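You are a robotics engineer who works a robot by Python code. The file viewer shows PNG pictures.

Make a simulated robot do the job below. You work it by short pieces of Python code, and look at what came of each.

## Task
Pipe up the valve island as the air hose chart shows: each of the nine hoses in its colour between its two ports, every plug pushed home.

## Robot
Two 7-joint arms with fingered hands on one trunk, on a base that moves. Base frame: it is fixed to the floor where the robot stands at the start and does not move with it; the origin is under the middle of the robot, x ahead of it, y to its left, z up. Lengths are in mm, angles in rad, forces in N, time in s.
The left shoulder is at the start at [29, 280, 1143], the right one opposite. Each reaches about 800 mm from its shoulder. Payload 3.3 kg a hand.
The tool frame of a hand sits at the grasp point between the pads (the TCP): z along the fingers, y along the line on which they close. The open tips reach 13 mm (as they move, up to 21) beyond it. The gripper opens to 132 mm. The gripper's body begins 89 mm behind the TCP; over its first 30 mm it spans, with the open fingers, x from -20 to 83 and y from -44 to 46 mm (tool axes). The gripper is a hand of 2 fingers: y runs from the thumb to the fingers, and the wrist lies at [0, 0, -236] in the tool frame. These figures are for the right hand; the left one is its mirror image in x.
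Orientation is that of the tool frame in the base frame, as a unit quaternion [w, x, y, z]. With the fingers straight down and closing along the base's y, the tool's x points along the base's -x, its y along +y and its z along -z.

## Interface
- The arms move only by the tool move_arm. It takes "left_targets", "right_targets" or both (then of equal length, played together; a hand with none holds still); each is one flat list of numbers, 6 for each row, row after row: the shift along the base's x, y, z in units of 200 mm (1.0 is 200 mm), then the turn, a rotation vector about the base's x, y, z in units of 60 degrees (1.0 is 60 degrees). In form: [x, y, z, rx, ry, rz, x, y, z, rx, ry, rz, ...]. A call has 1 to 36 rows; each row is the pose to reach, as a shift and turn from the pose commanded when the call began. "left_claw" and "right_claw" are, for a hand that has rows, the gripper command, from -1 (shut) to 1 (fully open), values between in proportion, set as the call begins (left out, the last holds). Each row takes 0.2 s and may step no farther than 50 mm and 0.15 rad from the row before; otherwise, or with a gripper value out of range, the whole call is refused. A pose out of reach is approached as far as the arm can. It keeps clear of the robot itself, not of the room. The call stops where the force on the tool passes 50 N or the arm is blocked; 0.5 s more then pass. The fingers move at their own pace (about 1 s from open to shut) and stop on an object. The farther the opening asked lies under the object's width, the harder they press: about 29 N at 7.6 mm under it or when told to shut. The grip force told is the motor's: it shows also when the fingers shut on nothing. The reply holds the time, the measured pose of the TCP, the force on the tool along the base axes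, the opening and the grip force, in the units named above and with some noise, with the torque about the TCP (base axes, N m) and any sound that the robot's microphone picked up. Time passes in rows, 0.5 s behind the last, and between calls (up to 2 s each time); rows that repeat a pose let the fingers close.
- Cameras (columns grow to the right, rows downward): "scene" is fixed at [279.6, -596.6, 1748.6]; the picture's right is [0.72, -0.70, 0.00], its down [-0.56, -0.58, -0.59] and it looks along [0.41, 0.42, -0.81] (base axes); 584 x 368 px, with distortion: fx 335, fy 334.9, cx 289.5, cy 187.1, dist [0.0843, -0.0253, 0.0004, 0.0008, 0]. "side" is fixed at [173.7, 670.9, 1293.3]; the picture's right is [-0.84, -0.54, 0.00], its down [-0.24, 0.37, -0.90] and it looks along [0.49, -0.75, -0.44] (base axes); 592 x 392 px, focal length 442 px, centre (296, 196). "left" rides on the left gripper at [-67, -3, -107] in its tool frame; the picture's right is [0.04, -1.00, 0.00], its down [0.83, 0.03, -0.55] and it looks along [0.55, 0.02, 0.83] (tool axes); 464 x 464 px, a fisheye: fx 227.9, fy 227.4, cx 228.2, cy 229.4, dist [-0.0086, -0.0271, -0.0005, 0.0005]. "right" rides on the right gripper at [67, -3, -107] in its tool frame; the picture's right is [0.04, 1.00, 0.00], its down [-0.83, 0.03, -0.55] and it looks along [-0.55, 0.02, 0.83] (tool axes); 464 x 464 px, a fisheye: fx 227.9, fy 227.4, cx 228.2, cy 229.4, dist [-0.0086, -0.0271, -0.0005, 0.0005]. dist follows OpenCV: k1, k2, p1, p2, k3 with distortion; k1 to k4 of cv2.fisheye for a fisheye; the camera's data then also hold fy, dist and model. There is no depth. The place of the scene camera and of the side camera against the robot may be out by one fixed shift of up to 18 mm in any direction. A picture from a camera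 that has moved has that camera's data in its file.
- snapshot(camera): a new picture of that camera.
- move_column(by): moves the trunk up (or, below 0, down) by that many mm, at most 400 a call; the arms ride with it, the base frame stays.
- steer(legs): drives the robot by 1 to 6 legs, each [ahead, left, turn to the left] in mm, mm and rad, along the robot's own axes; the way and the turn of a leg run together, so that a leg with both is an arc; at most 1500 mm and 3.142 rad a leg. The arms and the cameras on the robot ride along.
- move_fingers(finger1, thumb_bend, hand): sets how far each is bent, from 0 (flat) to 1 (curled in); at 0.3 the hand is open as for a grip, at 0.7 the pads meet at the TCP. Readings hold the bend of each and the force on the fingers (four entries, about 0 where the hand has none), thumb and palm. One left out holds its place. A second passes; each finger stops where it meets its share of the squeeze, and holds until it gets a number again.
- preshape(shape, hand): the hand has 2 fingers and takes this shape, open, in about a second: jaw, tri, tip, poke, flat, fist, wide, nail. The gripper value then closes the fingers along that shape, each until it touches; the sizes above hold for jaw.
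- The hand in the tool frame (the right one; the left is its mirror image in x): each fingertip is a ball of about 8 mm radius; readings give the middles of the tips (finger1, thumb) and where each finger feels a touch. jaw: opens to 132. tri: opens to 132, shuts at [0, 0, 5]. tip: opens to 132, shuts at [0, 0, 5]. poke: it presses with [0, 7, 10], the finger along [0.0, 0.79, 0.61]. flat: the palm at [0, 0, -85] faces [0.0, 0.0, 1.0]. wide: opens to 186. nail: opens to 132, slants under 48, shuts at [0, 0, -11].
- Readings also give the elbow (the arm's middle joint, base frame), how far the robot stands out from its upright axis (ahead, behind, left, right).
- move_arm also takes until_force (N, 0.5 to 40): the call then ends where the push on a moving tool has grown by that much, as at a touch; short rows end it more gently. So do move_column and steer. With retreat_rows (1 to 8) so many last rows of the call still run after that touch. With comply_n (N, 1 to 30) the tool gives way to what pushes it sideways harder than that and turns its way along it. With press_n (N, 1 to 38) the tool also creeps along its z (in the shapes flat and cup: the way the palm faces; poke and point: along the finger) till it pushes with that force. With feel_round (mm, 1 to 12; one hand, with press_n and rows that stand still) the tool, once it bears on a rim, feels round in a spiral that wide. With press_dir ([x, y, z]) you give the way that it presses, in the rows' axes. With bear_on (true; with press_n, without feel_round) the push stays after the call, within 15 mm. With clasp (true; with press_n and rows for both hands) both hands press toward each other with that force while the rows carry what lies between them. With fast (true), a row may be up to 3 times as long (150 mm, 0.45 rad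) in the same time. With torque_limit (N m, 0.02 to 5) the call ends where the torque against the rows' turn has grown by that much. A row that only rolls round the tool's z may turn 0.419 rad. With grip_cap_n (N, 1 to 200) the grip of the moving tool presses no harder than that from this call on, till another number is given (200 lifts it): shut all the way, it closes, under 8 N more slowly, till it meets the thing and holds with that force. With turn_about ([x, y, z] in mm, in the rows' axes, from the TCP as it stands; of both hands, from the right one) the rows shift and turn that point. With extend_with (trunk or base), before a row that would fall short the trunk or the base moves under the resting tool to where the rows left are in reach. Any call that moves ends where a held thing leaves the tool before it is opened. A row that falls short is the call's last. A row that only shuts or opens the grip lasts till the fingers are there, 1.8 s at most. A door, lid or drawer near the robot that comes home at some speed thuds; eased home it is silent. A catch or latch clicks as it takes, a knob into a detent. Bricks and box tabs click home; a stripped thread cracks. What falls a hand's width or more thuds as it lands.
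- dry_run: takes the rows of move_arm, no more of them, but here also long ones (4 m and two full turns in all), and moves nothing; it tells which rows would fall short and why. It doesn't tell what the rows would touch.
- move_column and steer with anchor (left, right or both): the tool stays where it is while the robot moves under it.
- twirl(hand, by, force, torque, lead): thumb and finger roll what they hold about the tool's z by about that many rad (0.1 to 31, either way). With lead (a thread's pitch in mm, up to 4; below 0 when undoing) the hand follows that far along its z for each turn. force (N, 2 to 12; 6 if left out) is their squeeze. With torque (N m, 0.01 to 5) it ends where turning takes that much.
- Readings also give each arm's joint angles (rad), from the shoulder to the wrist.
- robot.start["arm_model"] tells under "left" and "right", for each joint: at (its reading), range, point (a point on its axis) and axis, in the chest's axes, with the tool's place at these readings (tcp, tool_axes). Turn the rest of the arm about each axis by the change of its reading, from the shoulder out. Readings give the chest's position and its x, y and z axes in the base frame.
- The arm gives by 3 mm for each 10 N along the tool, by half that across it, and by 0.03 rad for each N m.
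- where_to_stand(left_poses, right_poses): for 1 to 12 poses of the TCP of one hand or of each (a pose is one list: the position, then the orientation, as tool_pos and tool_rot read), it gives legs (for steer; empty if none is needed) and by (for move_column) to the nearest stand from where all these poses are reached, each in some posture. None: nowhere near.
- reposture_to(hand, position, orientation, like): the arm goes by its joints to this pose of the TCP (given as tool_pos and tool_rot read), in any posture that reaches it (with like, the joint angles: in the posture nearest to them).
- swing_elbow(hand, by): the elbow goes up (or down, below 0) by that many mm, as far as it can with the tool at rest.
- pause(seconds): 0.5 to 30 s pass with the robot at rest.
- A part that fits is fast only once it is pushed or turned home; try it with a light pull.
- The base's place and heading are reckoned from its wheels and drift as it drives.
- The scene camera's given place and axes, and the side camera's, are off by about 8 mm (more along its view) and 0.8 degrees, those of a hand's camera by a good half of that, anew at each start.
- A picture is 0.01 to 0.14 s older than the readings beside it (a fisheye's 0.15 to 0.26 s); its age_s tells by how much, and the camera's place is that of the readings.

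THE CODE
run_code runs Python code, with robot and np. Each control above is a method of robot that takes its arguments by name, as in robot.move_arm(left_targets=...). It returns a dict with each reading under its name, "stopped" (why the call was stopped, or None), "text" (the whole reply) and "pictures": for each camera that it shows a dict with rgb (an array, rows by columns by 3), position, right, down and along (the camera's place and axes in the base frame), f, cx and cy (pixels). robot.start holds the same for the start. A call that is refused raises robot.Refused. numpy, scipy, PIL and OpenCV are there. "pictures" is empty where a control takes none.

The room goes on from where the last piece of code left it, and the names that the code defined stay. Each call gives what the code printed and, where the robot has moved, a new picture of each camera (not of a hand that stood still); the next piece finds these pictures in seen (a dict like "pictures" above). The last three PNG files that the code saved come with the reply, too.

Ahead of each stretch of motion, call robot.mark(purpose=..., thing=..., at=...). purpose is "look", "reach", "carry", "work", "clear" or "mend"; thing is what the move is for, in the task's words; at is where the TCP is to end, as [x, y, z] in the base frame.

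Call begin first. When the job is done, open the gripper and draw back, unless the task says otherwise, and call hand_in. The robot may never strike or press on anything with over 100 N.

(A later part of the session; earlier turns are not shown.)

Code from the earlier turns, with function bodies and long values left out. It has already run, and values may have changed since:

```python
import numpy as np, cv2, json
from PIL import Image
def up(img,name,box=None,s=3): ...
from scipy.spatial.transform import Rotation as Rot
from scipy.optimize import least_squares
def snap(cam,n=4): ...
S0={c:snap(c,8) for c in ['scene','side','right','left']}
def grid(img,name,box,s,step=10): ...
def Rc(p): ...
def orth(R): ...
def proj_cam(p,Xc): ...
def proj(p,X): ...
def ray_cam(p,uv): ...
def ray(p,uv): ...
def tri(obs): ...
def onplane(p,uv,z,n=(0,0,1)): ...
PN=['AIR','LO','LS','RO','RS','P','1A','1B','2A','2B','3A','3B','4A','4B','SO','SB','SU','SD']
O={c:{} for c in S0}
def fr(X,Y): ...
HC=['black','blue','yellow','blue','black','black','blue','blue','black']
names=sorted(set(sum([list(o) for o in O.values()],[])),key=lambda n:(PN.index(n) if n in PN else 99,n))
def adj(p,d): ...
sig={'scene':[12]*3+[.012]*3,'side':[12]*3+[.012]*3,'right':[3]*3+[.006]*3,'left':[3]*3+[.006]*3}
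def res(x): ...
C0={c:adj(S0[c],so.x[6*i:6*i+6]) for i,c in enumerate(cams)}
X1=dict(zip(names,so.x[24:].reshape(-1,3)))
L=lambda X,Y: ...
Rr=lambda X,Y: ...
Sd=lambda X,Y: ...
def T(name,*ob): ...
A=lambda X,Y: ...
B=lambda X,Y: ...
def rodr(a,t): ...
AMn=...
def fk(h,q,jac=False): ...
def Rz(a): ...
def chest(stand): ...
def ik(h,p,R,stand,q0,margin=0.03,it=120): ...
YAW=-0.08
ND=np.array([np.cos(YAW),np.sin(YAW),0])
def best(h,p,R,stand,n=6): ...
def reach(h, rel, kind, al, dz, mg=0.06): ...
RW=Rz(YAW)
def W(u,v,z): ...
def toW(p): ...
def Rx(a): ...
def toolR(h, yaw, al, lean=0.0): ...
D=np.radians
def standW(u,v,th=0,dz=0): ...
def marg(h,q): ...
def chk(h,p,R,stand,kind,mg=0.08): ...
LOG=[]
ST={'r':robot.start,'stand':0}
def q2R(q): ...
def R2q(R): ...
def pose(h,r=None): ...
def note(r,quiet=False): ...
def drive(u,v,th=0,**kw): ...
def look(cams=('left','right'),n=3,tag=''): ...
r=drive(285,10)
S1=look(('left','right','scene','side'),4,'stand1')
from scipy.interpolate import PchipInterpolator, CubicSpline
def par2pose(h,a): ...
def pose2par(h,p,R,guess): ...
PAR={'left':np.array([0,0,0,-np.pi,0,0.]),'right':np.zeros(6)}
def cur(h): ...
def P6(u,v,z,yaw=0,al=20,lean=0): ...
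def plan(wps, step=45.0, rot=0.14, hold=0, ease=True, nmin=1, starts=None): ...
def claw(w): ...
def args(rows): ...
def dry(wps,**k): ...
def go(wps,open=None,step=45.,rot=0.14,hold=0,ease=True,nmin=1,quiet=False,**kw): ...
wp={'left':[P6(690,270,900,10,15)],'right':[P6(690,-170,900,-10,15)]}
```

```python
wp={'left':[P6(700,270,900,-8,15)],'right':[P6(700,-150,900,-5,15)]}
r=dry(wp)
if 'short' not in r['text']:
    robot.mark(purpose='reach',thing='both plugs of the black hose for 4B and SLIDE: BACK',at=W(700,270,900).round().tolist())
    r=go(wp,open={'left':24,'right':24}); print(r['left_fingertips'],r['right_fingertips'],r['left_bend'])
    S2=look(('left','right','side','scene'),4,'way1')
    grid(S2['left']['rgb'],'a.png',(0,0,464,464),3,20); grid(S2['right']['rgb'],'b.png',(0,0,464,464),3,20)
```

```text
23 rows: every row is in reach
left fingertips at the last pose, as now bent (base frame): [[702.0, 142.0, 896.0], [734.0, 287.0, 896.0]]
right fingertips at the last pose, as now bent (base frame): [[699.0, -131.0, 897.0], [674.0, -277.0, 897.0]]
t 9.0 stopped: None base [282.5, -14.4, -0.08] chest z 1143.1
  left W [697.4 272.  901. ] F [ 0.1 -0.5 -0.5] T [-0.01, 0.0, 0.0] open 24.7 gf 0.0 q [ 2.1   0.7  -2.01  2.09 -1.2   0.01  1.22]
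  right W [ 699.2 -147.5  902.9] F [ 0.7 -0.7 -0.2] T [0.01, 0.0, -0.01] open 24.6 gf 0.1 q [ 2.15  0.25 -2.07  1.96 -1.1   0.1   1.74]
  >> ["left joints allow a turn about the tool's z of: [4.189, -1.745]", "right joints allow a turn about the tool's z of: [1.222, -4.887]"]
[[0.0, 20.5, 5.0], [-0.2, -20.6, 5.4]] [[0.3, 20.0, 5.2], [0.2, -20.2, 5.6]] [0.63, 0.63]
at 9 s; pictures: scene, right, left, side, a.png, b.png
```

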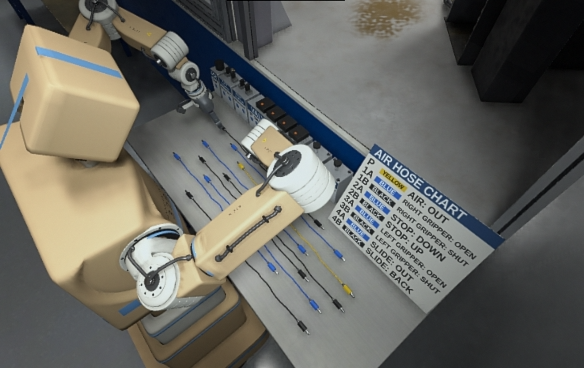

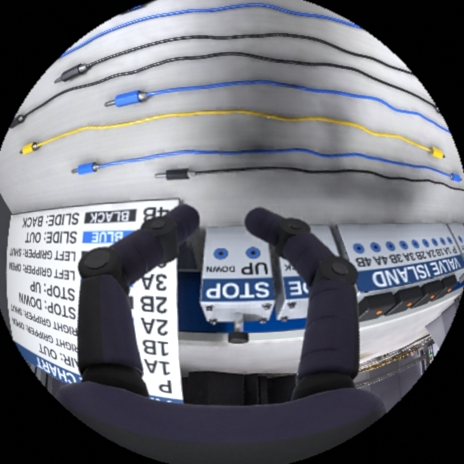

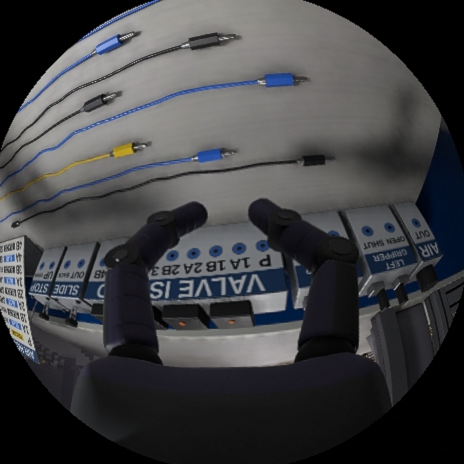

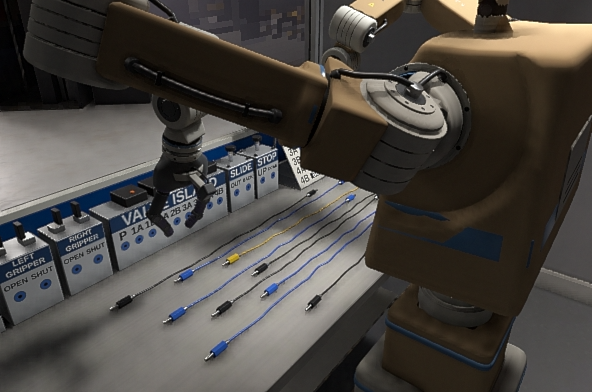

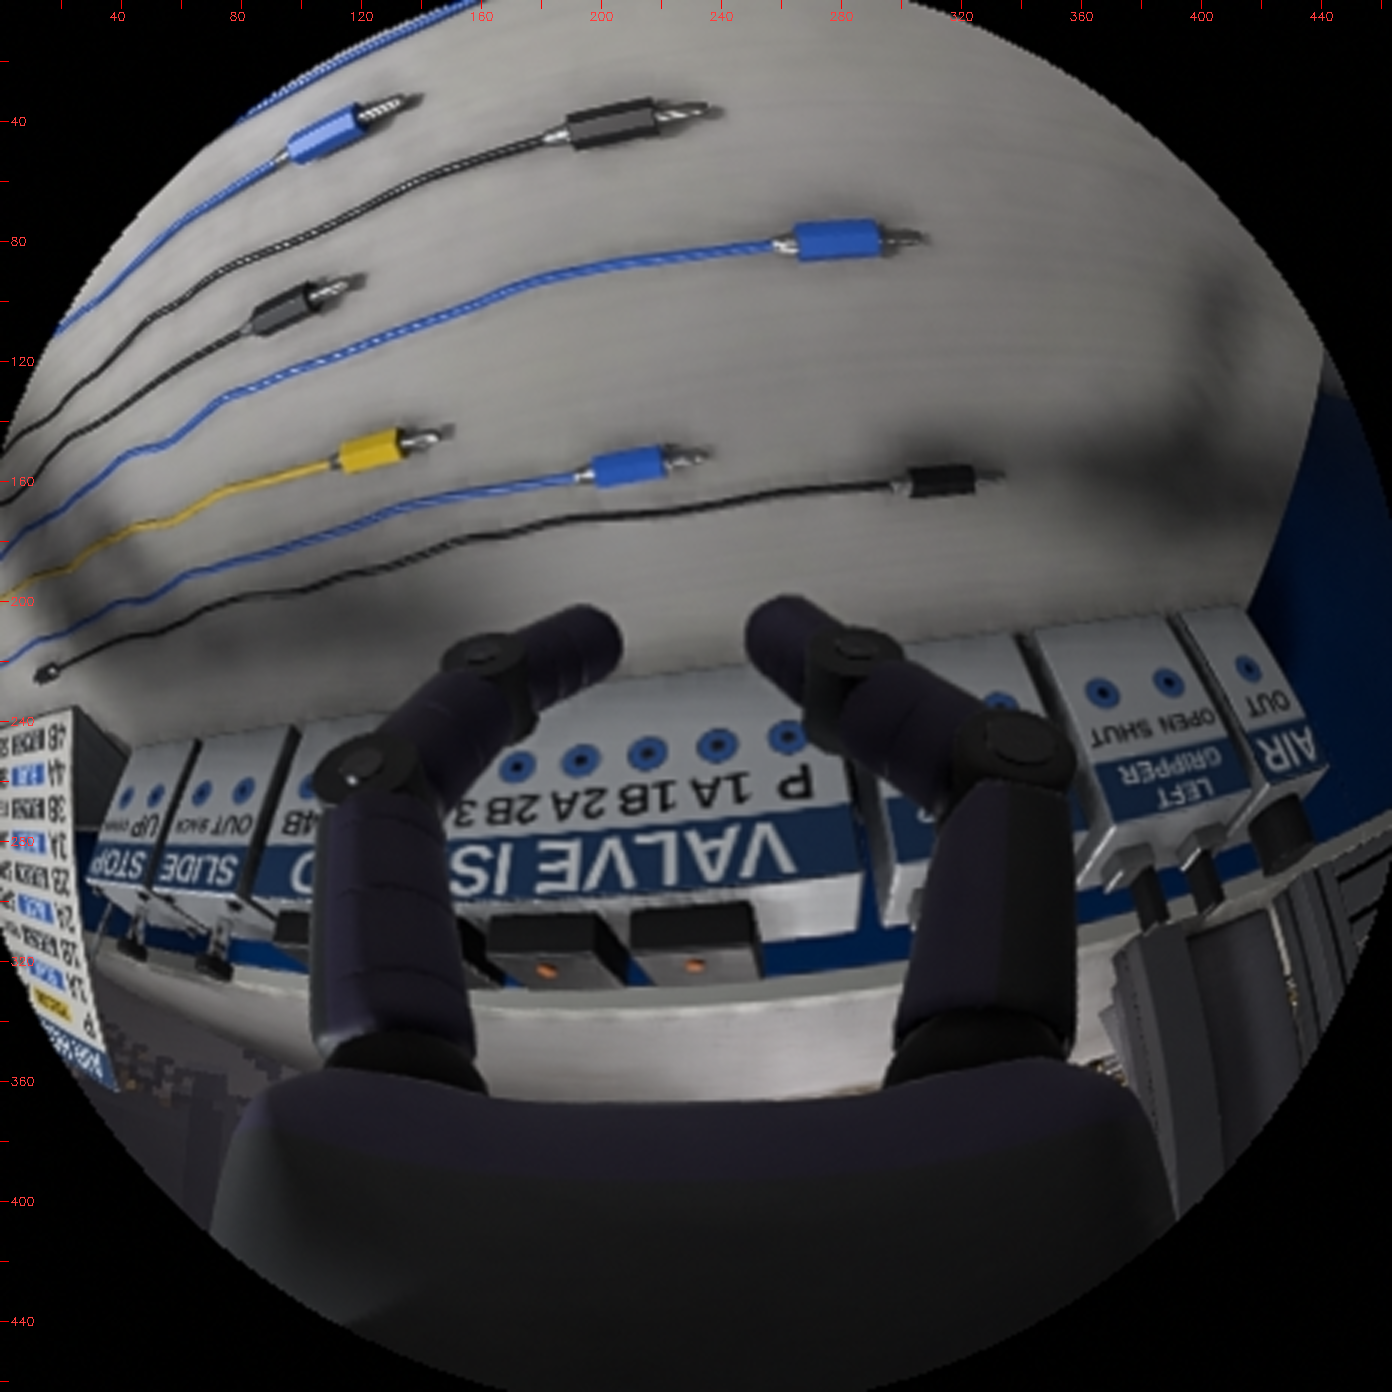

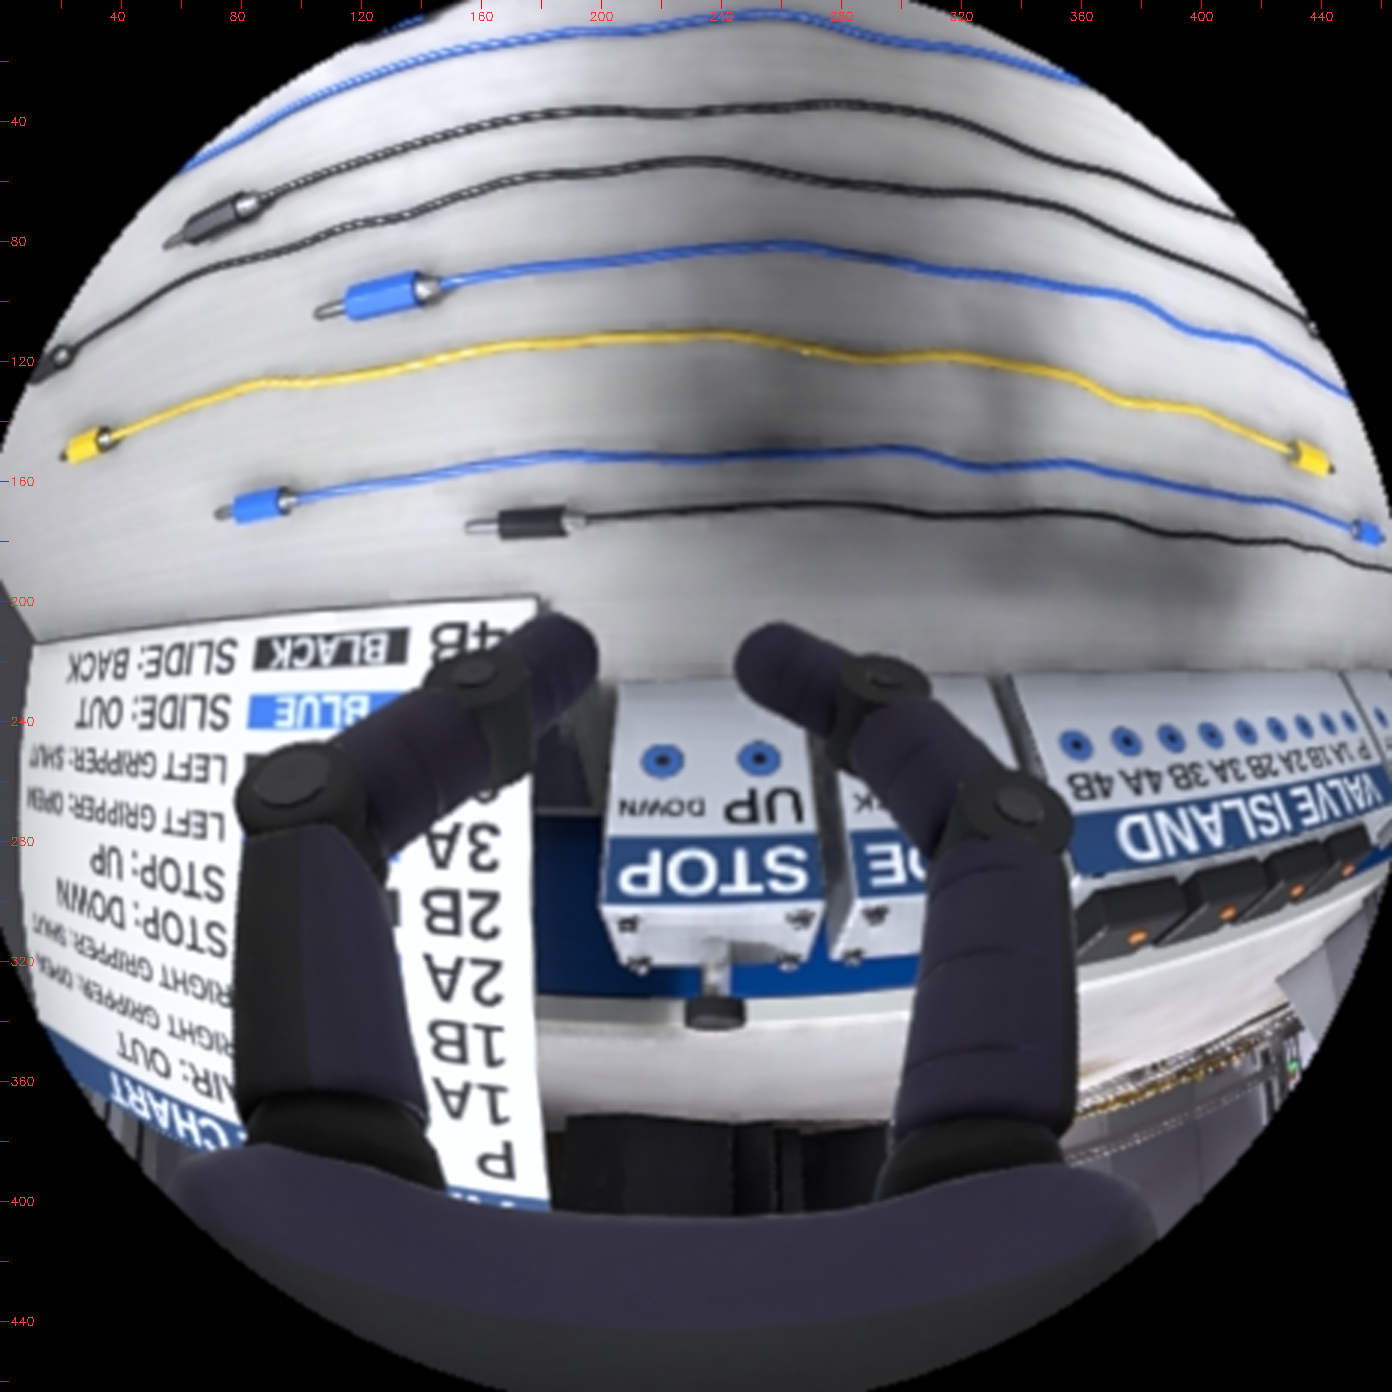

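```python
def gam(img,g=0.6): return np.clip((img/255.)**g*255,0,255).astype(np.uint8)
grid(gam(S2['right']['rgb']),'a.png',(70,180,370,320),5)
grid(gam(S2['left']['rgb']),'b.png',(90,175,370,300),5)
grid(gam(S2['left']['rgb'],.8),'c.png',(170,20,330,100),9)
for h in ('left','right'):
    p,R=pose(h); c=S2[h]; print(h,(c['position']-p)@R, (orth(Rc(c))@R).round(4).tolist())
    tips=np.array(ST['r'][h+'_fingertips']); print(proj(c,p+tips@R.T))
```

```text
left [ -65.44   -3.81 -105.98] [[0.0408, -0.9992, 0.0006], [0.8326, 0.0336, -0.5529], [0.5524, 0.0231, 0.8333]]
[[190.56 218.84]
 [262.5  215.67]]
right [  66.71   -3.76 -106.02] [[0.0418, 0.9991, 0.0002], [-0.8321, 0.0349, -0.5536], [-0.5531, 0.023, 0.8328]]
[[264.65 219.89]
 [194.67 217.16]]
at 9 s; pictures: a.png, b.png, c.png
```

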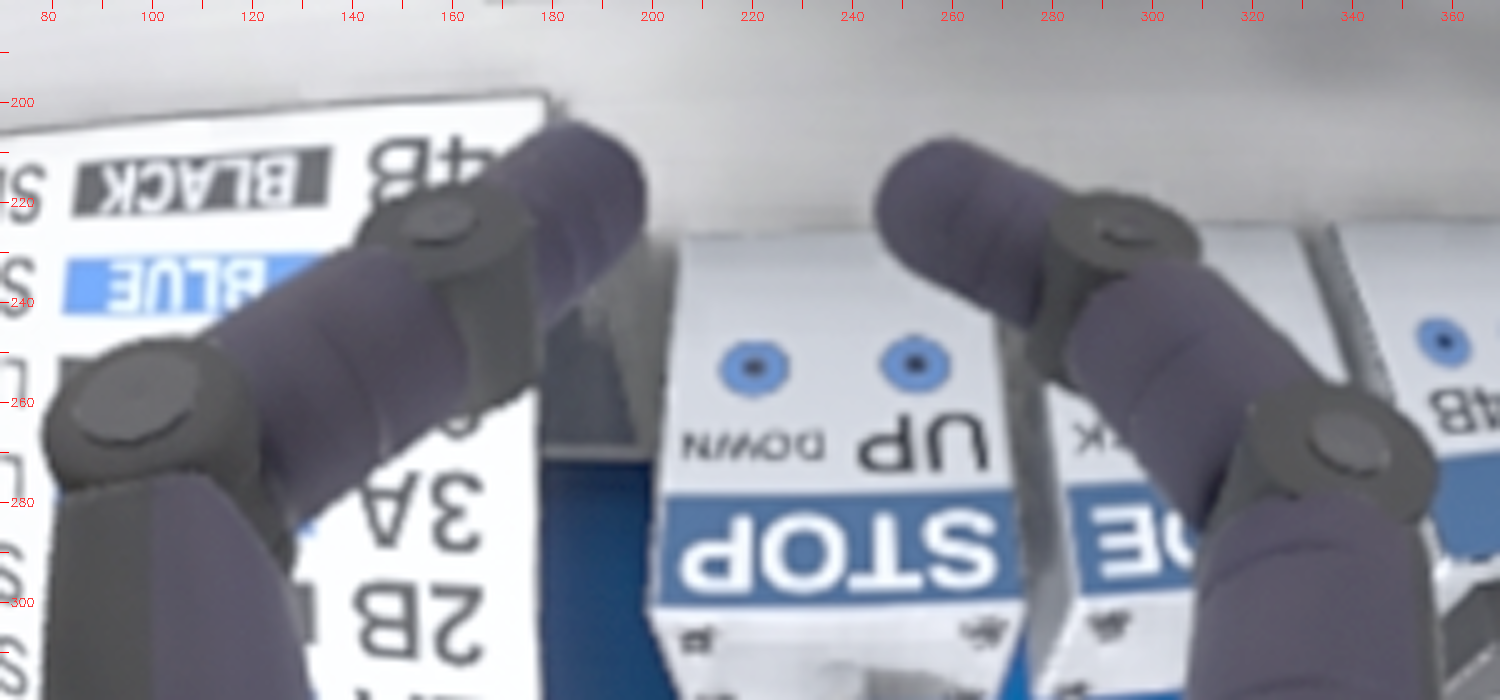

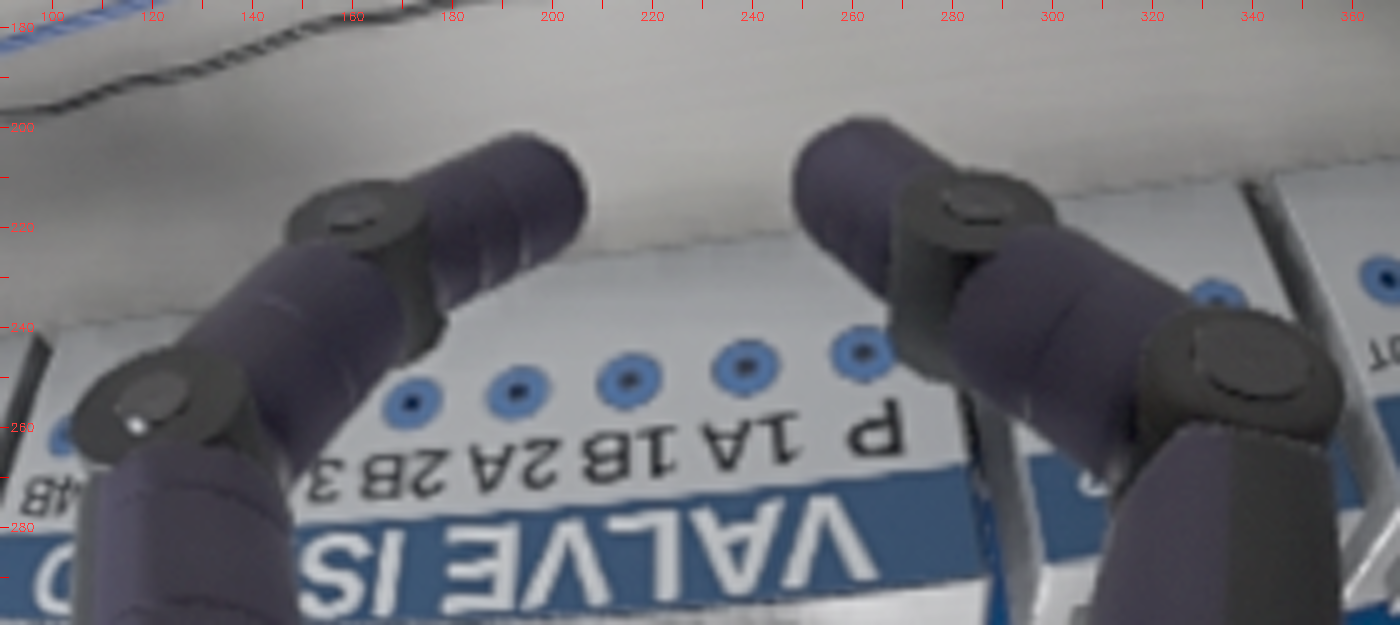

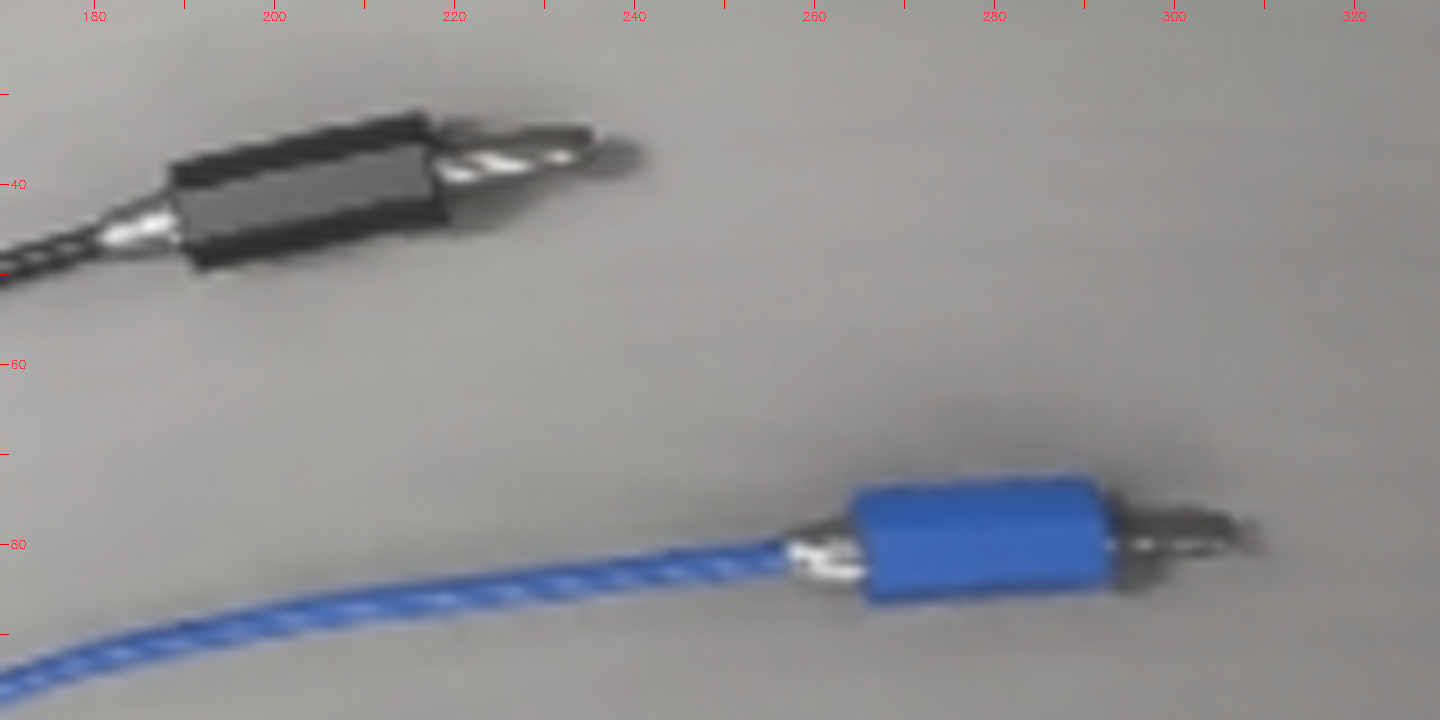

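```python
MOUNT={}
for h in ('left','right'):
    ts=[];Rs=[]
    for rr in (robot.start,ST['r']):
        p,R=pose(h,rr); c=rr['pictures'][h]; ts.append((c['position']-p)@R); Rs.append(orth(Rc(c))@R); print(h,ts[-1],Rs[-1].round(4).tolist())
    MOUNT[h]=(np.mean(ts,0),orth(np.mean(Rs,0)))
def tool_of(c):
    t,M=MOUNT[c['cam']]; R=orth(Rc(c)).T@M; return c['position']-R@t,R
for h in ('left','right'):
    ps=np.array([tool_of(dict(robot.snapshot(camera=h)['pictures'][h],cam=h))[0] for _ in range(6)]); print(h,toW(ps.mean(0)),ps.std(0),toW(tool_of(S2[h])[0]))
def up4(img,uv,r,s=6):
    # subpixel patch centred at uv
    g=(np.arange(-r*s,r*s+1))/s; mx,my=np.meshgrid(uv[0]+g,uv[1]+g)
    return cv2.remap(img.astype(np.float32),mx.astype(np.float32),my.astype(np.float32),cv2.INTER_CUBIC,borderMode=cv2.BORDER_REPLICATE),mx,my
from scipy import ndimage as ndi
def scale_at(c,X): return c['f']/np.linalg.norm(X-c['position'])
def blob(c,uv,X,kind,search=6):
    sc=scale_at(c,X); r=int(search+(12 if kind=='port' else 22)*sc)+2; s=5
    im,mx,my=up4(c['rgb'],uv,r,s); Rr_,G,Bb=im[...,0],im[...,1],im[...,2]; lum=im.mean(2)
    if kind in('port','blue'): f=(Bb-Rr_)/(Bb+Rr_+20)
    elif kind=='yellow': f=(Rr_-Bb)/(Bb+Rr_+20)
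    else: f=1-lum/np.percentile(lum,70)
    bg=np.percentile(f,35); d=np.hypot(mx-uv[0],my-uv[1]); fg=np.percentile(f[d<search+4*sc],93)
    if fg-bg<0.1: return None
    m=ndi.binary_fill_holes(f>(bg+fg)/2*(1 if kind!='black' else .9))
    k=max(1,int((3.2 if kind!='port' else 2)*sc*s)); m=cv2.morphologyEx(m.astype(np.uint8),cv2.MORPH_OPEN,cv2.getStructuringElement(cv2.MORPH_ELLIPSE,(2*k+1,2*k+1)))
    lab,n=ndi.label(m)
    if n==0: return None
    cs=[(mx[lab==i].mean(),my[lab==i].mean(),(lab==i).sum()/s/s/sc/sc,i) for i in range(1,n+1)]
    b=min(cs,key=lambda a:np.hypot(a[0]-uv[0],a[1]-uv[1])); mm=lab==b[3]
    if np.hypot(b[0]-uv[0],b[1]-uv[1])>search or mm[0].any() or mm[-1].any() or mm[:,0].any() or mm[:,-1].any(): return None
    return np.array(b[:2]),b[2]
def kind_of(n): return 'port' if n in PN else HC[int(n[1])]
def show(c,pts,name,s=3,box=None,g=0.8,pts2=None):
    box=box or (0,0,c['rgb'].shape[1],c['rgb'].shape[0])
    im=cv2.resize(gam(c['rgb'],g)[box[1]:box[3],box[0]:box[2]],None,fx=s,fy=s,interpolation=cv2.INTER_CUBIC).copy()
    for P_,col in ((pts,(255,0,0)),(pts2 or {},(0,200,0))):
        for n,uv in P_.items():
            x,y=int((uv[0]-box[0]+.5)*s),int((uv[1]-box[1]+.5)*s); cv2.drawMarker(im,(x,y),col,0,9,1); cv2.putText(im,str(n),(x+4,y-6),0,0.4,col,1)
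    if name: Image.fromarray(im).save(name)
    return im
OBS={}
for c in LOG:
    if c['cam'] in('scene','side') and c['stand']>0: continue
    o={}
    for n in names:
        if c['stand']==0:
            if n not in O[c['cam']]: continue
            uv=np.array(O[c['cam']][n]); se=2
        else:
            if (X1[n]-c['position'])@c['along']<0.45*np.linalg.norm(X1[n]-c['position']): continue
            uv=proj(c,X1[n])[0]; se=6 if c['tag']=='stand1' else 9
        b=blob(c,uv,X1[n],kind_of(n),se)
        if b is not None and b[1]<600: o[n]=b[0]
    OBS[c['id']]=o; print(c['id'],c['cam'],c['tag'],len(o))
Image.fromarray(np.hstack([show(S1[h],OBS[S1[h]['id']],None,2) for h in ('left','right')])).save('a.png')
Image.fromarray(np.hstack([show(S2[h],OBS[S2[h]['id']],None,2) for h in ('left','right')])).save('b.png')
```

```text
left [ -65.69   -3.29 -106.94] [[0.0419, -0.9991, 0.0008], [0.8333, 0.0345, -0.5517], [0.5512, 0.0238, 0.8341]]
Traceback (most recent call last):
  File "code13", line 6, in <module>
    p,R=pose(h,rr); c=rr['pictures'][h]; ts.append((c['position']-p)@R); Rs.append(orth(Rc(c))@R); print(h,ts[-1],Rs[-1].round(4).tolist())
                      ~~~~~~~~~~~~~~^^^
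KeyError: 'left'
at 9 s; pictures: none, as the robot has not moved
```

```python
MOUNT={}
for h in ('left','right'):
    p,R=pose(h,robot.start); c=robot.start['pictures'][h]; print(h,(c['position']-p)@R)
    MOUNT[h]=(np.array([-66.7 if h=='left' else 66.7,-3.3,-107.]),orth(orth(Rc(c))@R+orth(Rc(S2[h]))@pose(h)[1]))
def tool_of(c):
    t,M=MOUNT[c['cam']]; R=orth(Rc(c)).T@M; return c['position']-R@t,R
for h in ('left','right'):
    ps=np.array([tool_of(dict(robot.snapshot(camera=h)['pictures'][h],cam=h))[0] for _ in range(4)]); print(h,toW(ps.mean(0)),ps.std(0),toW(tool_of(S2[h])[0]))
def up4(img,uv,r,s=6):
    g=(np.arange(-r*s,r*s+1))/s; mx,my=np.meshgrid(uv[0]+g,uv[1]+g)
    return cv2.remap(img.astype(np.float32),mx.astype(np.float32),my.astype(np.float32),cv2.INTER_CUBIC,borderMode=cv2.BORDER_REPLICATE),mx,my
from scipy import ndimage as ndi
def scale_at(c,X): return c['f']/np.linalg.norm(X-c['position'])
def blob(c,uv,X,kind,search=6):
    sc=scale_at(c,X); r=int(search+(12 if kind=='port' else 22)*sc)+2; s=5
    im,mx,my=up4(c['rgb'],uv,r,s); Rr_,G,Bb=im[...,0],im[...,1],im[...,2]; lum=im.mean(2)
    if kind in('port','blue'): f=(Bb-Rr_)/(Bb+Rr_+20)
    elif kind=='yellow': f=(Rr_-Bb)/(Bb+Rr_+20)
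    else: f=1-lum/max(np.percentile(lum,70),1)
    bg=np.percentile(f,35); d=np.hypot(mx-uv[0],my-uv[1]); fg=np.percentile(f[d<search+4*sc],93)
    if fg-bg<0.1: return None
    m=ndi.binary_fill_holes(f>(bg+fg)/2*(1 if kind!='black' else .9))
    k=max(1,int((3.2 if kind!='port' else 2)*sc*s)); m=cv2.morphologyEx(m.astype(np.uint8),cv2.MORPH_OPEN,cv2.getStructuringElement(cv2.MORPH_ELLIPSE,(2*k+1,2*k+1)))
    lab,n=ndi.label(m)
    if n==0: return None
    cs=[(mx[lab==i].mean(),my[lab==i].mean(),(lab==i).sum()/s/s/sc/sc,i) for i in range(1,n+1)]
    b=min(cs,key=lambda a:np.hypot(a[0]-uv[0],a[1]-uv[1])); mm=lab==b[3]
    if np.hypot(b[0]-uv[0],b[1]-uv[1])>search or mm[0].any() or mm[-1].any() or mm[:,0].any() or mm[:,-1].any(): return None
    return np.array(b[:2]),b[2]
def kind_of(n): return 'port' if n in PN else HC[int(n[1])]
def show(c,pts,name,s=3,box=None,g=0.8,pts2=None):
    box=box or (0,0,c['rgb'].shape[1],c['rgb'].shape[0])
    im=cv2.resize(gam(c['rgb'],g)[box[1]:box[3],box[0]:box[2]],None,fx=s,fy=s,interpolation=cv2.INTER_CUBIC).copy()
    for P_,col in ((pts,(255,0,0)),(pts2 or {},(0,200,0))):
        for n,uv in P_.items():
            x,y=int((uv[0]-box[0]+.5)*s),int((uv[1]-box[1]+.5)*s); cv2.drawMarker(im,(x,y),col,0,9,1); cv2.putText(im,str(n),(x+4,y-6),0,0.4,col,1)
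    if name: Image.fromarray(im).save(name)
    return im
OBS={}
for c in LOG:
    if c['cam'] in('scene','side') and c['stand']>0: continue
    o={}
    for n in names:
        if c['stand']==0:
            if n not in O[c['cam']]: continue
            uv=np.array(O[c['cam']][n]); se=2
        else:
            if (X1[n]-c['position'])@c['along']<0.45*np.linalg.norm(X1[n]-c['position']): continue
            uv=proj(c,X1[n])[0]; se=6 if c['tag']=='stand1' else 9
        b=blob(c,uv,X1[n],kind_of(n),se)
        if b is not None and b[1]<600: o[n]=b[0]
    OBS[c['id']]=o; print(c['id'],c['cam'],c['tag'],len(o))
Image.fromarray(np.hstack([show(S1[h],OBS[S1[h]['id']],None,2) for h in ('left','right')])).save('a.png')
Image.fromarray(np.hstack([show(S2[h],OBS[S2[h]['id']],None,2) for h in ('left','right')])).save('b.png')
```

```text
left [ -65.69   -3.29 -106.94]
right [  67.51   -4.1  -106.87]
left [699.   272.34 900.41] [0. 0. 0.] [699.   272.34 900.41]
right [ 699.44 -148.    901.98] [0. 0. 0.] [ 699.44 -148.    901.98]
0 scene start 35
1 side start 33
2 right start 21
3 left start 11
4 left stand1 27
5 right stand1 28
8 left way1 20
9 right way1 19
at 9 s; pictures: a.png, b.png
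```

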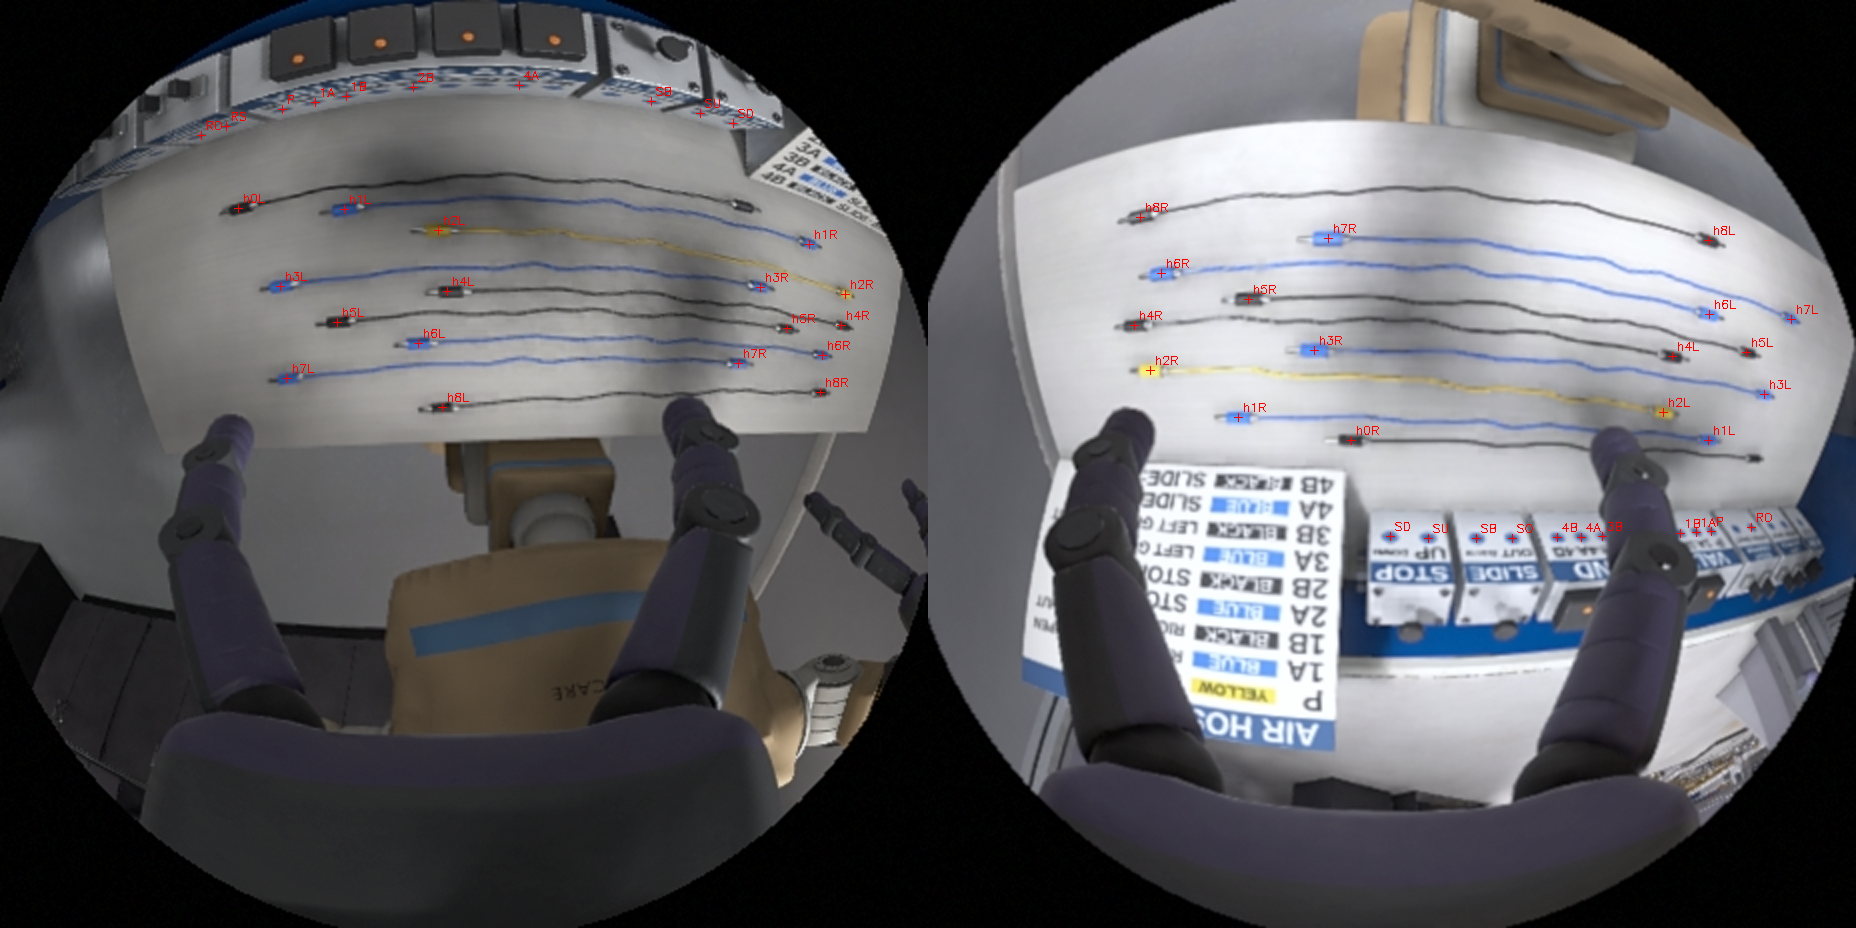

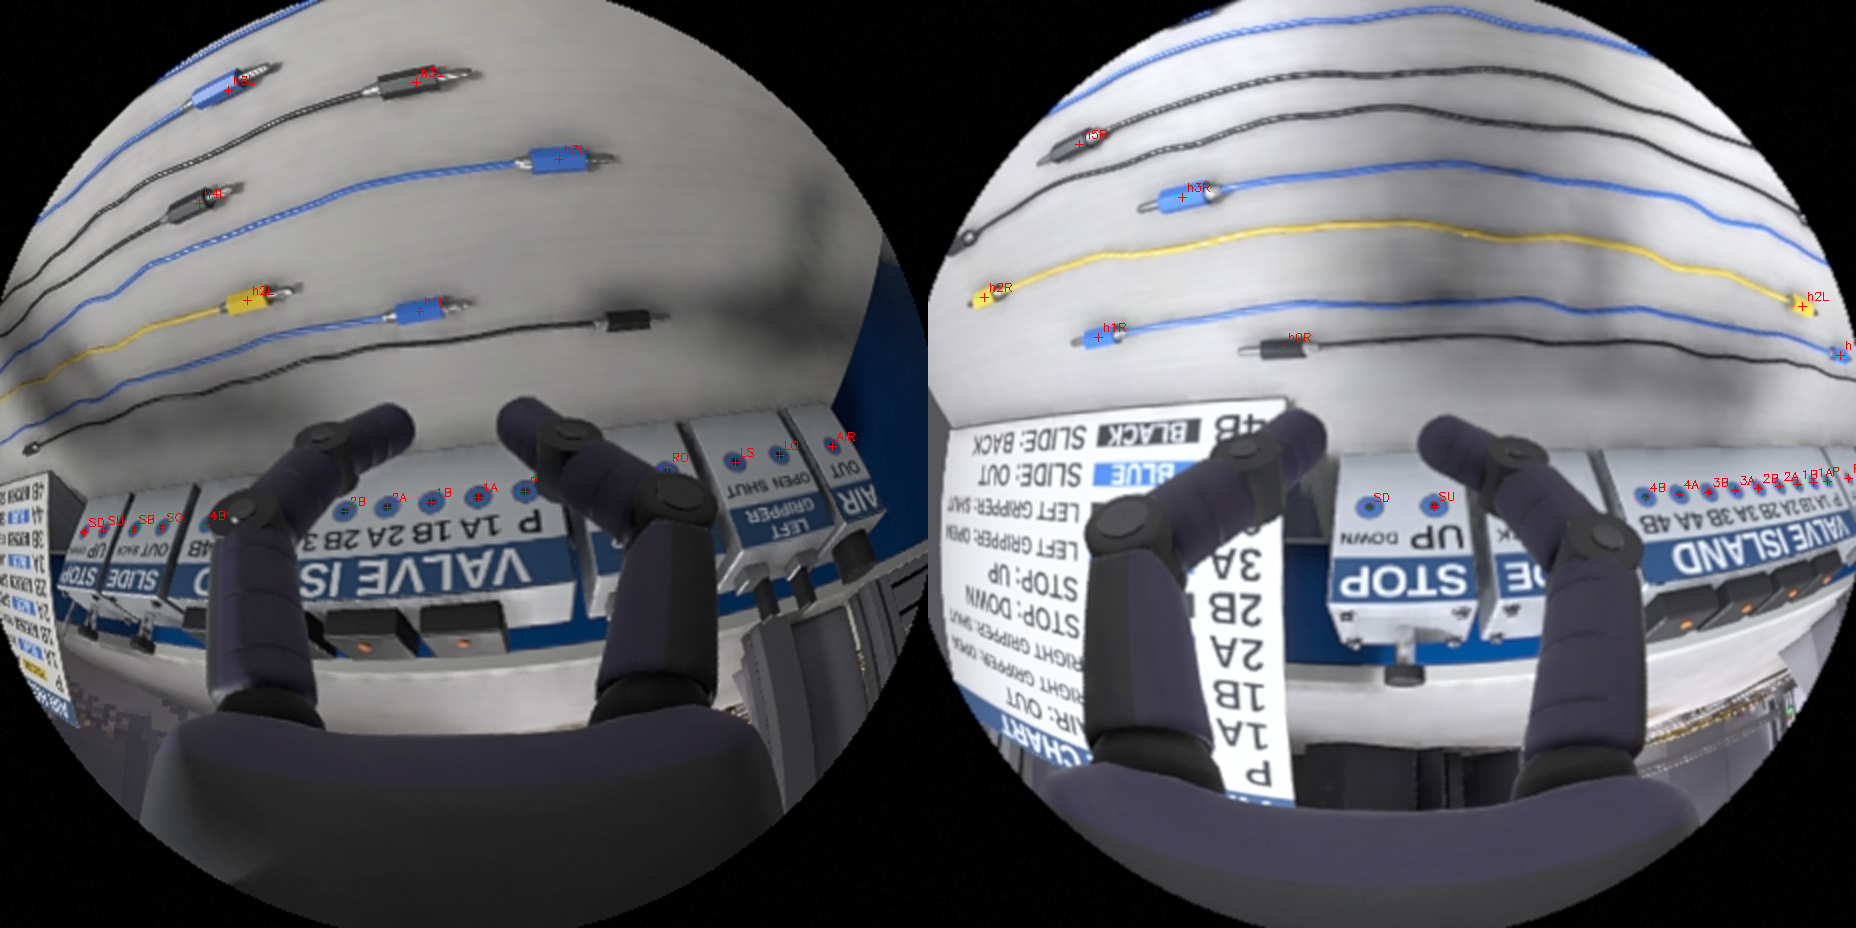

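```python
def tip_edges(c,ctr,rad,ang,span=70):
    lum=c['rgb'].astype(np.float32).mean(2); out=[]
    for a in np.radians(np.arange(ang-span,ang+span+1,10)):
        rr=np.arange(rad-4,rad+4,.1); x=ctr[0]+rr*np.cos(a); y=ctr[1]+rr*np.sin(a)
        v=ndi.map_coordinates(np.log(lum+25)*0+lum,[y,x],order=3); g=np.gradient(ndi.gaussian_filter1d(v,3)); k=g.argmax()
        if 3<k<len(rr)-4: out.append((x[k],y[k]))
    return np.array(out)
TIPS=[] # (hand, tip centre in tool frame, edge pixels)
TIPS.append(('right',[0,-20.3,5.3],tip_edges(S2['right'],(184.5,218.5),14.4,-45)))
TIPS.append(('right',[0,20.3,5.3],tip_edges(S2['right'],(258.9,221.5),14.4,-145)))
TIPS.append(('left',[0,20.4,5.3],tip_edges(S2['left'],(193.3,214.7),13.6,-30)))
TIPS.append(('left',[0,-20.4,5.3],tip_edges(S2['left'],(261.7,211.7),13.6,-140)))
TIPS.append(('right',[0,-74.1,5],tip_edges(S0['right'],(100,216),12,-60,60)))
TIPS.append(('right',[0,74.1,5],tip_edges(S0['right'],(343,225),12,-110,60)))
TIPS.append(('left',[0,74.1,5],tip_edges(S1['left'],(114.5,219),11.5,-65,60)))
TIPS.append(('left',[0,-74.1,5],tip_edges(S1['left'],(343.5,210),11.5,-115,60)))
OBS[4]={n:u for n,u in OBS[4].items() if n not in PN}
for n in ('4B','RO','P','h6L','h5L','h4L'): OBS[8].pop(n,None)
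def hand_cam(c,he,st=np.zeros(3),dn=np.zeros(6)):
    # true camera in the world frame. he: mount error (tool frame), st: stand error, dn: pose noise
    p,R=tool_of(c); t,M=MOUNT[c['cam']]
    R=Rot.from_rotvec(dn[3:]).as_matrix()@R; p=p+dn[:3]
    b=np.r_[c['r']['robot x, y, heading'][:2],0]; Z=Rz(st[2]); p=b+Z@(p-b)+np.r_[st[:2],0]; R=Z@R
    q=dict(c); q['position']=p+R@(t+he[:3]); q['right'],q['down'],q['along']=M@Rot.from_rotvec(he[3:]).as_matrix().T@R.T
    return q
def tool_cam(h,he,c):
    t,M=MOUNT[h]; q=dict(c); q['position']=t+he[:3]; q['right'],q['down'],q['along']=M@Rot.from_rotvec(he[3:]).as_matrix().T; return q
def BA(X_init,obs,extra=None,verbose=True):
    ids=[i for i in obs if len(obs[i])]; hid=[i for i in ids if LOG[i]['cam'] in('left','right')]
    sts=sorted(set(LOG[i]['stand'] for i in hid)-{0}); nm=list(X_init)
    def unpack(x):
        k=25; S={0:np.zeros(3)}
        for s in sts: S[s]=x[k:k+3]; k+=3
        N={}
        for i in hid: N[i]=x[k:k+6]; k+=6
        return dict(scene=x[0:6],side=x[6:12],left=x[12:18],right=x[18:24]),x[24],S,N,dict(zip(nm,x[k:].reshape(-1,3)))
    def res(x,rep=False):
        E,rad,S,N,X=unpack(x); r=[E['scene']/np.array(sig['scene']),E['side']/np.array(sig['side'])]
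        for h in('left','right'): r.append(E[h]/np.array([5,5,5,.008,.008,.008]))
        r.append([rad/0.3])
        for s in sts: r.append(S[s]/np.array([6,6,.012]))
        for i in hid: r.append(N[i]/np.array([.5,.5,.5,.002,.002,.002]))
        for i in ids:
            c=LOG[i]; q=hand_cam(c,E[c['cam']],S[c['stand']],N[i]) if i in hid else adj(c,E[c['cam']])
            ns=list(obs[i]); XX=np.array([X[n] for n in ns]); e=proj(q,XX)-np.array([obs[i][n] for n in ns])
            sc=c['f']/np.linalg.norm(XX-q['position'],axis=1)
            sg=np.array([0.15+(0.15 if n in PN else (1.2 if kind_of(n)=='black' else .6))*s for n,s in zip(ns,sc)])
            r.append((e/sg[:,None]).ravel())
            if rep: print(i,c['cam'],c['tag'],'rms',np.sqrt((e**2).mean()).round(2),'noise',N[i][:3].round(1) if i in hid else '',np.degrees(N[i][3:]).round(2) if i in hid else '',{n:ee.round(1).tolist() for n,ee,s in zip(ns,e,sg) if np.abs(ee).max()>2.5*s})
        for h,ctr,ed in TIPS:
            q=tool_cam(h,E[h],S0[h]); d=ray(q,ed); e=np.linalg.norm(np.cross(np.array(ctr)-q['position'],d),axis=1)-(8+rad); r.append(e/0.4)
            if rep: print(h,ctr,e.round(1))
        z=np.array([X[n][2] for n in nm if n[0]=='h']); r.append((z-z.mean())/0.1)
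        Pp=np.array([X[n] for n in PN]); r.append((Pp[:,2]-Pp[:,2].mean())/0.05)
        r.append((Pp[:,0]-np.polyval(np.polyfit(Pp[:,1],Pp[:,0],1),Pp[:,1]))/0.05)
        dd=np.linalg.norm(np.diff(Pp[5:14],axis=0),axis=1); r.append((dd-dd.mean())/0.05)
        if extra: r.append(extra(X))
        return np.concatenate(r)
    x0=np.r_[np.zeros(25+3*len(sts)+6*len(hid)),np.array([X_init[n] for n in nm]).ravel()]
    so=least_squares(res,x0,x_scale='jac',loss='soft_l1',f_scale=1.5,max_nfev=25)
    if verbose: res(so.x,True)
    return unpack(so.x)
E,rad,SE,NN,X2=BA(X1,OBS)
for k in E: print(k,E[k][:3],np.degrees(E[k][3:]))
print(rad,SE)
for n in names: print(n,toW(X2[n]).round(1),end='; ')
Pp=np.array([X2[n] for n in PN]); print(np.linalg.norm(np.diff(Pp,axis=0),axis=1)); print(np.polyfit(Pp[:,1],Pp[:,0],1)[0]*1000)
```

```text
0 scene start rms 0.14 noise   {}
1 side start rms 0.3 noise   {}
2 right start rms 0.14 noise [-0.1  0.1  0.1] [0.03 0.08 0.02] {}
3 left start rms 0.31 noise [ 0.1 -0.1  0. ] [-0.03 -0.02  0.04] {}
4 left stand1 rms 0.37 noise [-0.  -0.4 -0.1] [-0.08  0.05  0.04] {}
5 right stand1 rms 0.26 noise [0.5 0.1 0.2] [ 0.   -0.13 -0.12] {'3B': [0.5, 0.1]}
8 left way1 rms 0.2 noise [-0.1  0.3 -0.2] [-0.13  0.02  0.09] {}
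9 right way1 rms 0.69 noise [-0.3 -0.  -0. ] [ 0.05  0.01 -0.09] {'h5R': [-4.1, 0.1]}
right [0, -20.3, 5.3] [ 0.8 -0.   0.5  0.4 -0.1 -0.3 -0.4 -0.4 -0.3 -0.3 -0.2 -0.3 -0.4 -0.2  0. ]
right [0, 20.3, 5.3] [-0.4 -0.5 -0.4 -0.1 -0.2 -0.5 -0.5 -0.3 -0.4 -0.4 -0.3 -0.1 -0.2  0.1  0.1]
left [0, 20.4, 5.3] [-0.3 -0.   0.  -0.4 -0.5 -0.2 -0.2 -0.3 -0.1  0.2  0.2  0.4 -0.   0.   0.1]
left [0, -20.4, 5.3] [ 0.4  0.6  0.3  0.2  0.3  0.1  0.1 -0.  -0.1 -0.3 -0.4  0.1 -0.1  0.   0.3]
right [0, -74.1, 5] [ 0.6  0.4  0.6  0.2 -0.  -0.1  0.   0.  -0.1 -0.   0.1  0.1  0.5]
right [0, 74.1, 5] [ 0.1  0.3  0.2  0.1 -0.   0.2 -0.1 -0.1 -0.2 -0.  -0.2 -0.2 -0. ]
left [0, 74.1, 5] [-0.  -0.2  0.1 -0.  -0.   0.1  0.1  0.2  0.2  0.2  0.2  0.2  0.1]
left [0, -74.1, 5] [ 0.1  0.1 -0.  -0.1 -0.2 -0.4 -0.6  1.3  1.1  1.1  1.4  0.2  0.6]
scene [  9.11  -1.37 -11.72] [-0.43  0.35  0.05]
side [ 14.65  -1.63 -18.96] [-0.51 -0.28 -0.36]
left [-0.36  0.28 -4.85] [0.21 0.48 0.14]
right [-1.37  3.26  5.54] [-0.25 -0.12 -0.34]
0.16975681341902452 {0: array([0., 0., 0.]), 1: array([ 0.36, -1.73, -0.  ])}
AIR [854.5 549.8 809.4]; LO [854.4 488.4 809.4]; LS [854.3 446.3 809.4]; RO [854.2 390.5 809.4]; RS [854.2 348.5 809.4]; P [854.1 290.7 809.4]; 1A [854.  258.7 809.4]; 1B [854.  226.6 809.4]; 2A [853.9 194.5 809.4]; 2B [853.9 162.5 809.4]; 3A [853.8 130.4 809.4]; 3B [853.8  98.4 809.4]; 4A [853.7  66.3 809.4]; 4B [853.7  34.2 809.4]; SO [853.6 -23.5 809.4]; SB [853.5 -66.  809.4]; SU [ 853.4 -122.   809.4]; SD [ 853.3 -164.3  809.4]; h0L [755.9 366.5 767.5]; h0R [ 754.1 -209.5  767.5]; h1L [731.5 245.2 767.5]; h1R [ 729.9 -330.8  767.5]; h2L [698.6 150.  767.5]; h2R [ 673.2 -426.   767.5]; h3L [655.3 329.5 767.5]; h3R [ 654.5 -246.5  767.5]; h4L [628.9 140.7 767.5]; h4R [ 622.3 -435.5  767.5]; h5L [603.9 268.4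 767.5]; h5R [ 602.  -306.8  767.5]; h6L [570.7 179.  767.5]; h6R [ 570.1 -397.3  767.5]; h7L [539.6 342.6 767.5]; h7R [ 545.8 -232.9  767.5]; h8L [487.  158.  767.5]; h8R [ 508.9 -416.5  767.5]; [61.39 42.07 55.78 42.06 57.76 32.06 32.06 32.06 32.06 32.06 32.06 32.06 32.06 57.77 42.43 56.02 42.32]
81.86010014817987
at 9 s; pictures: none, as the robot has not moved
```

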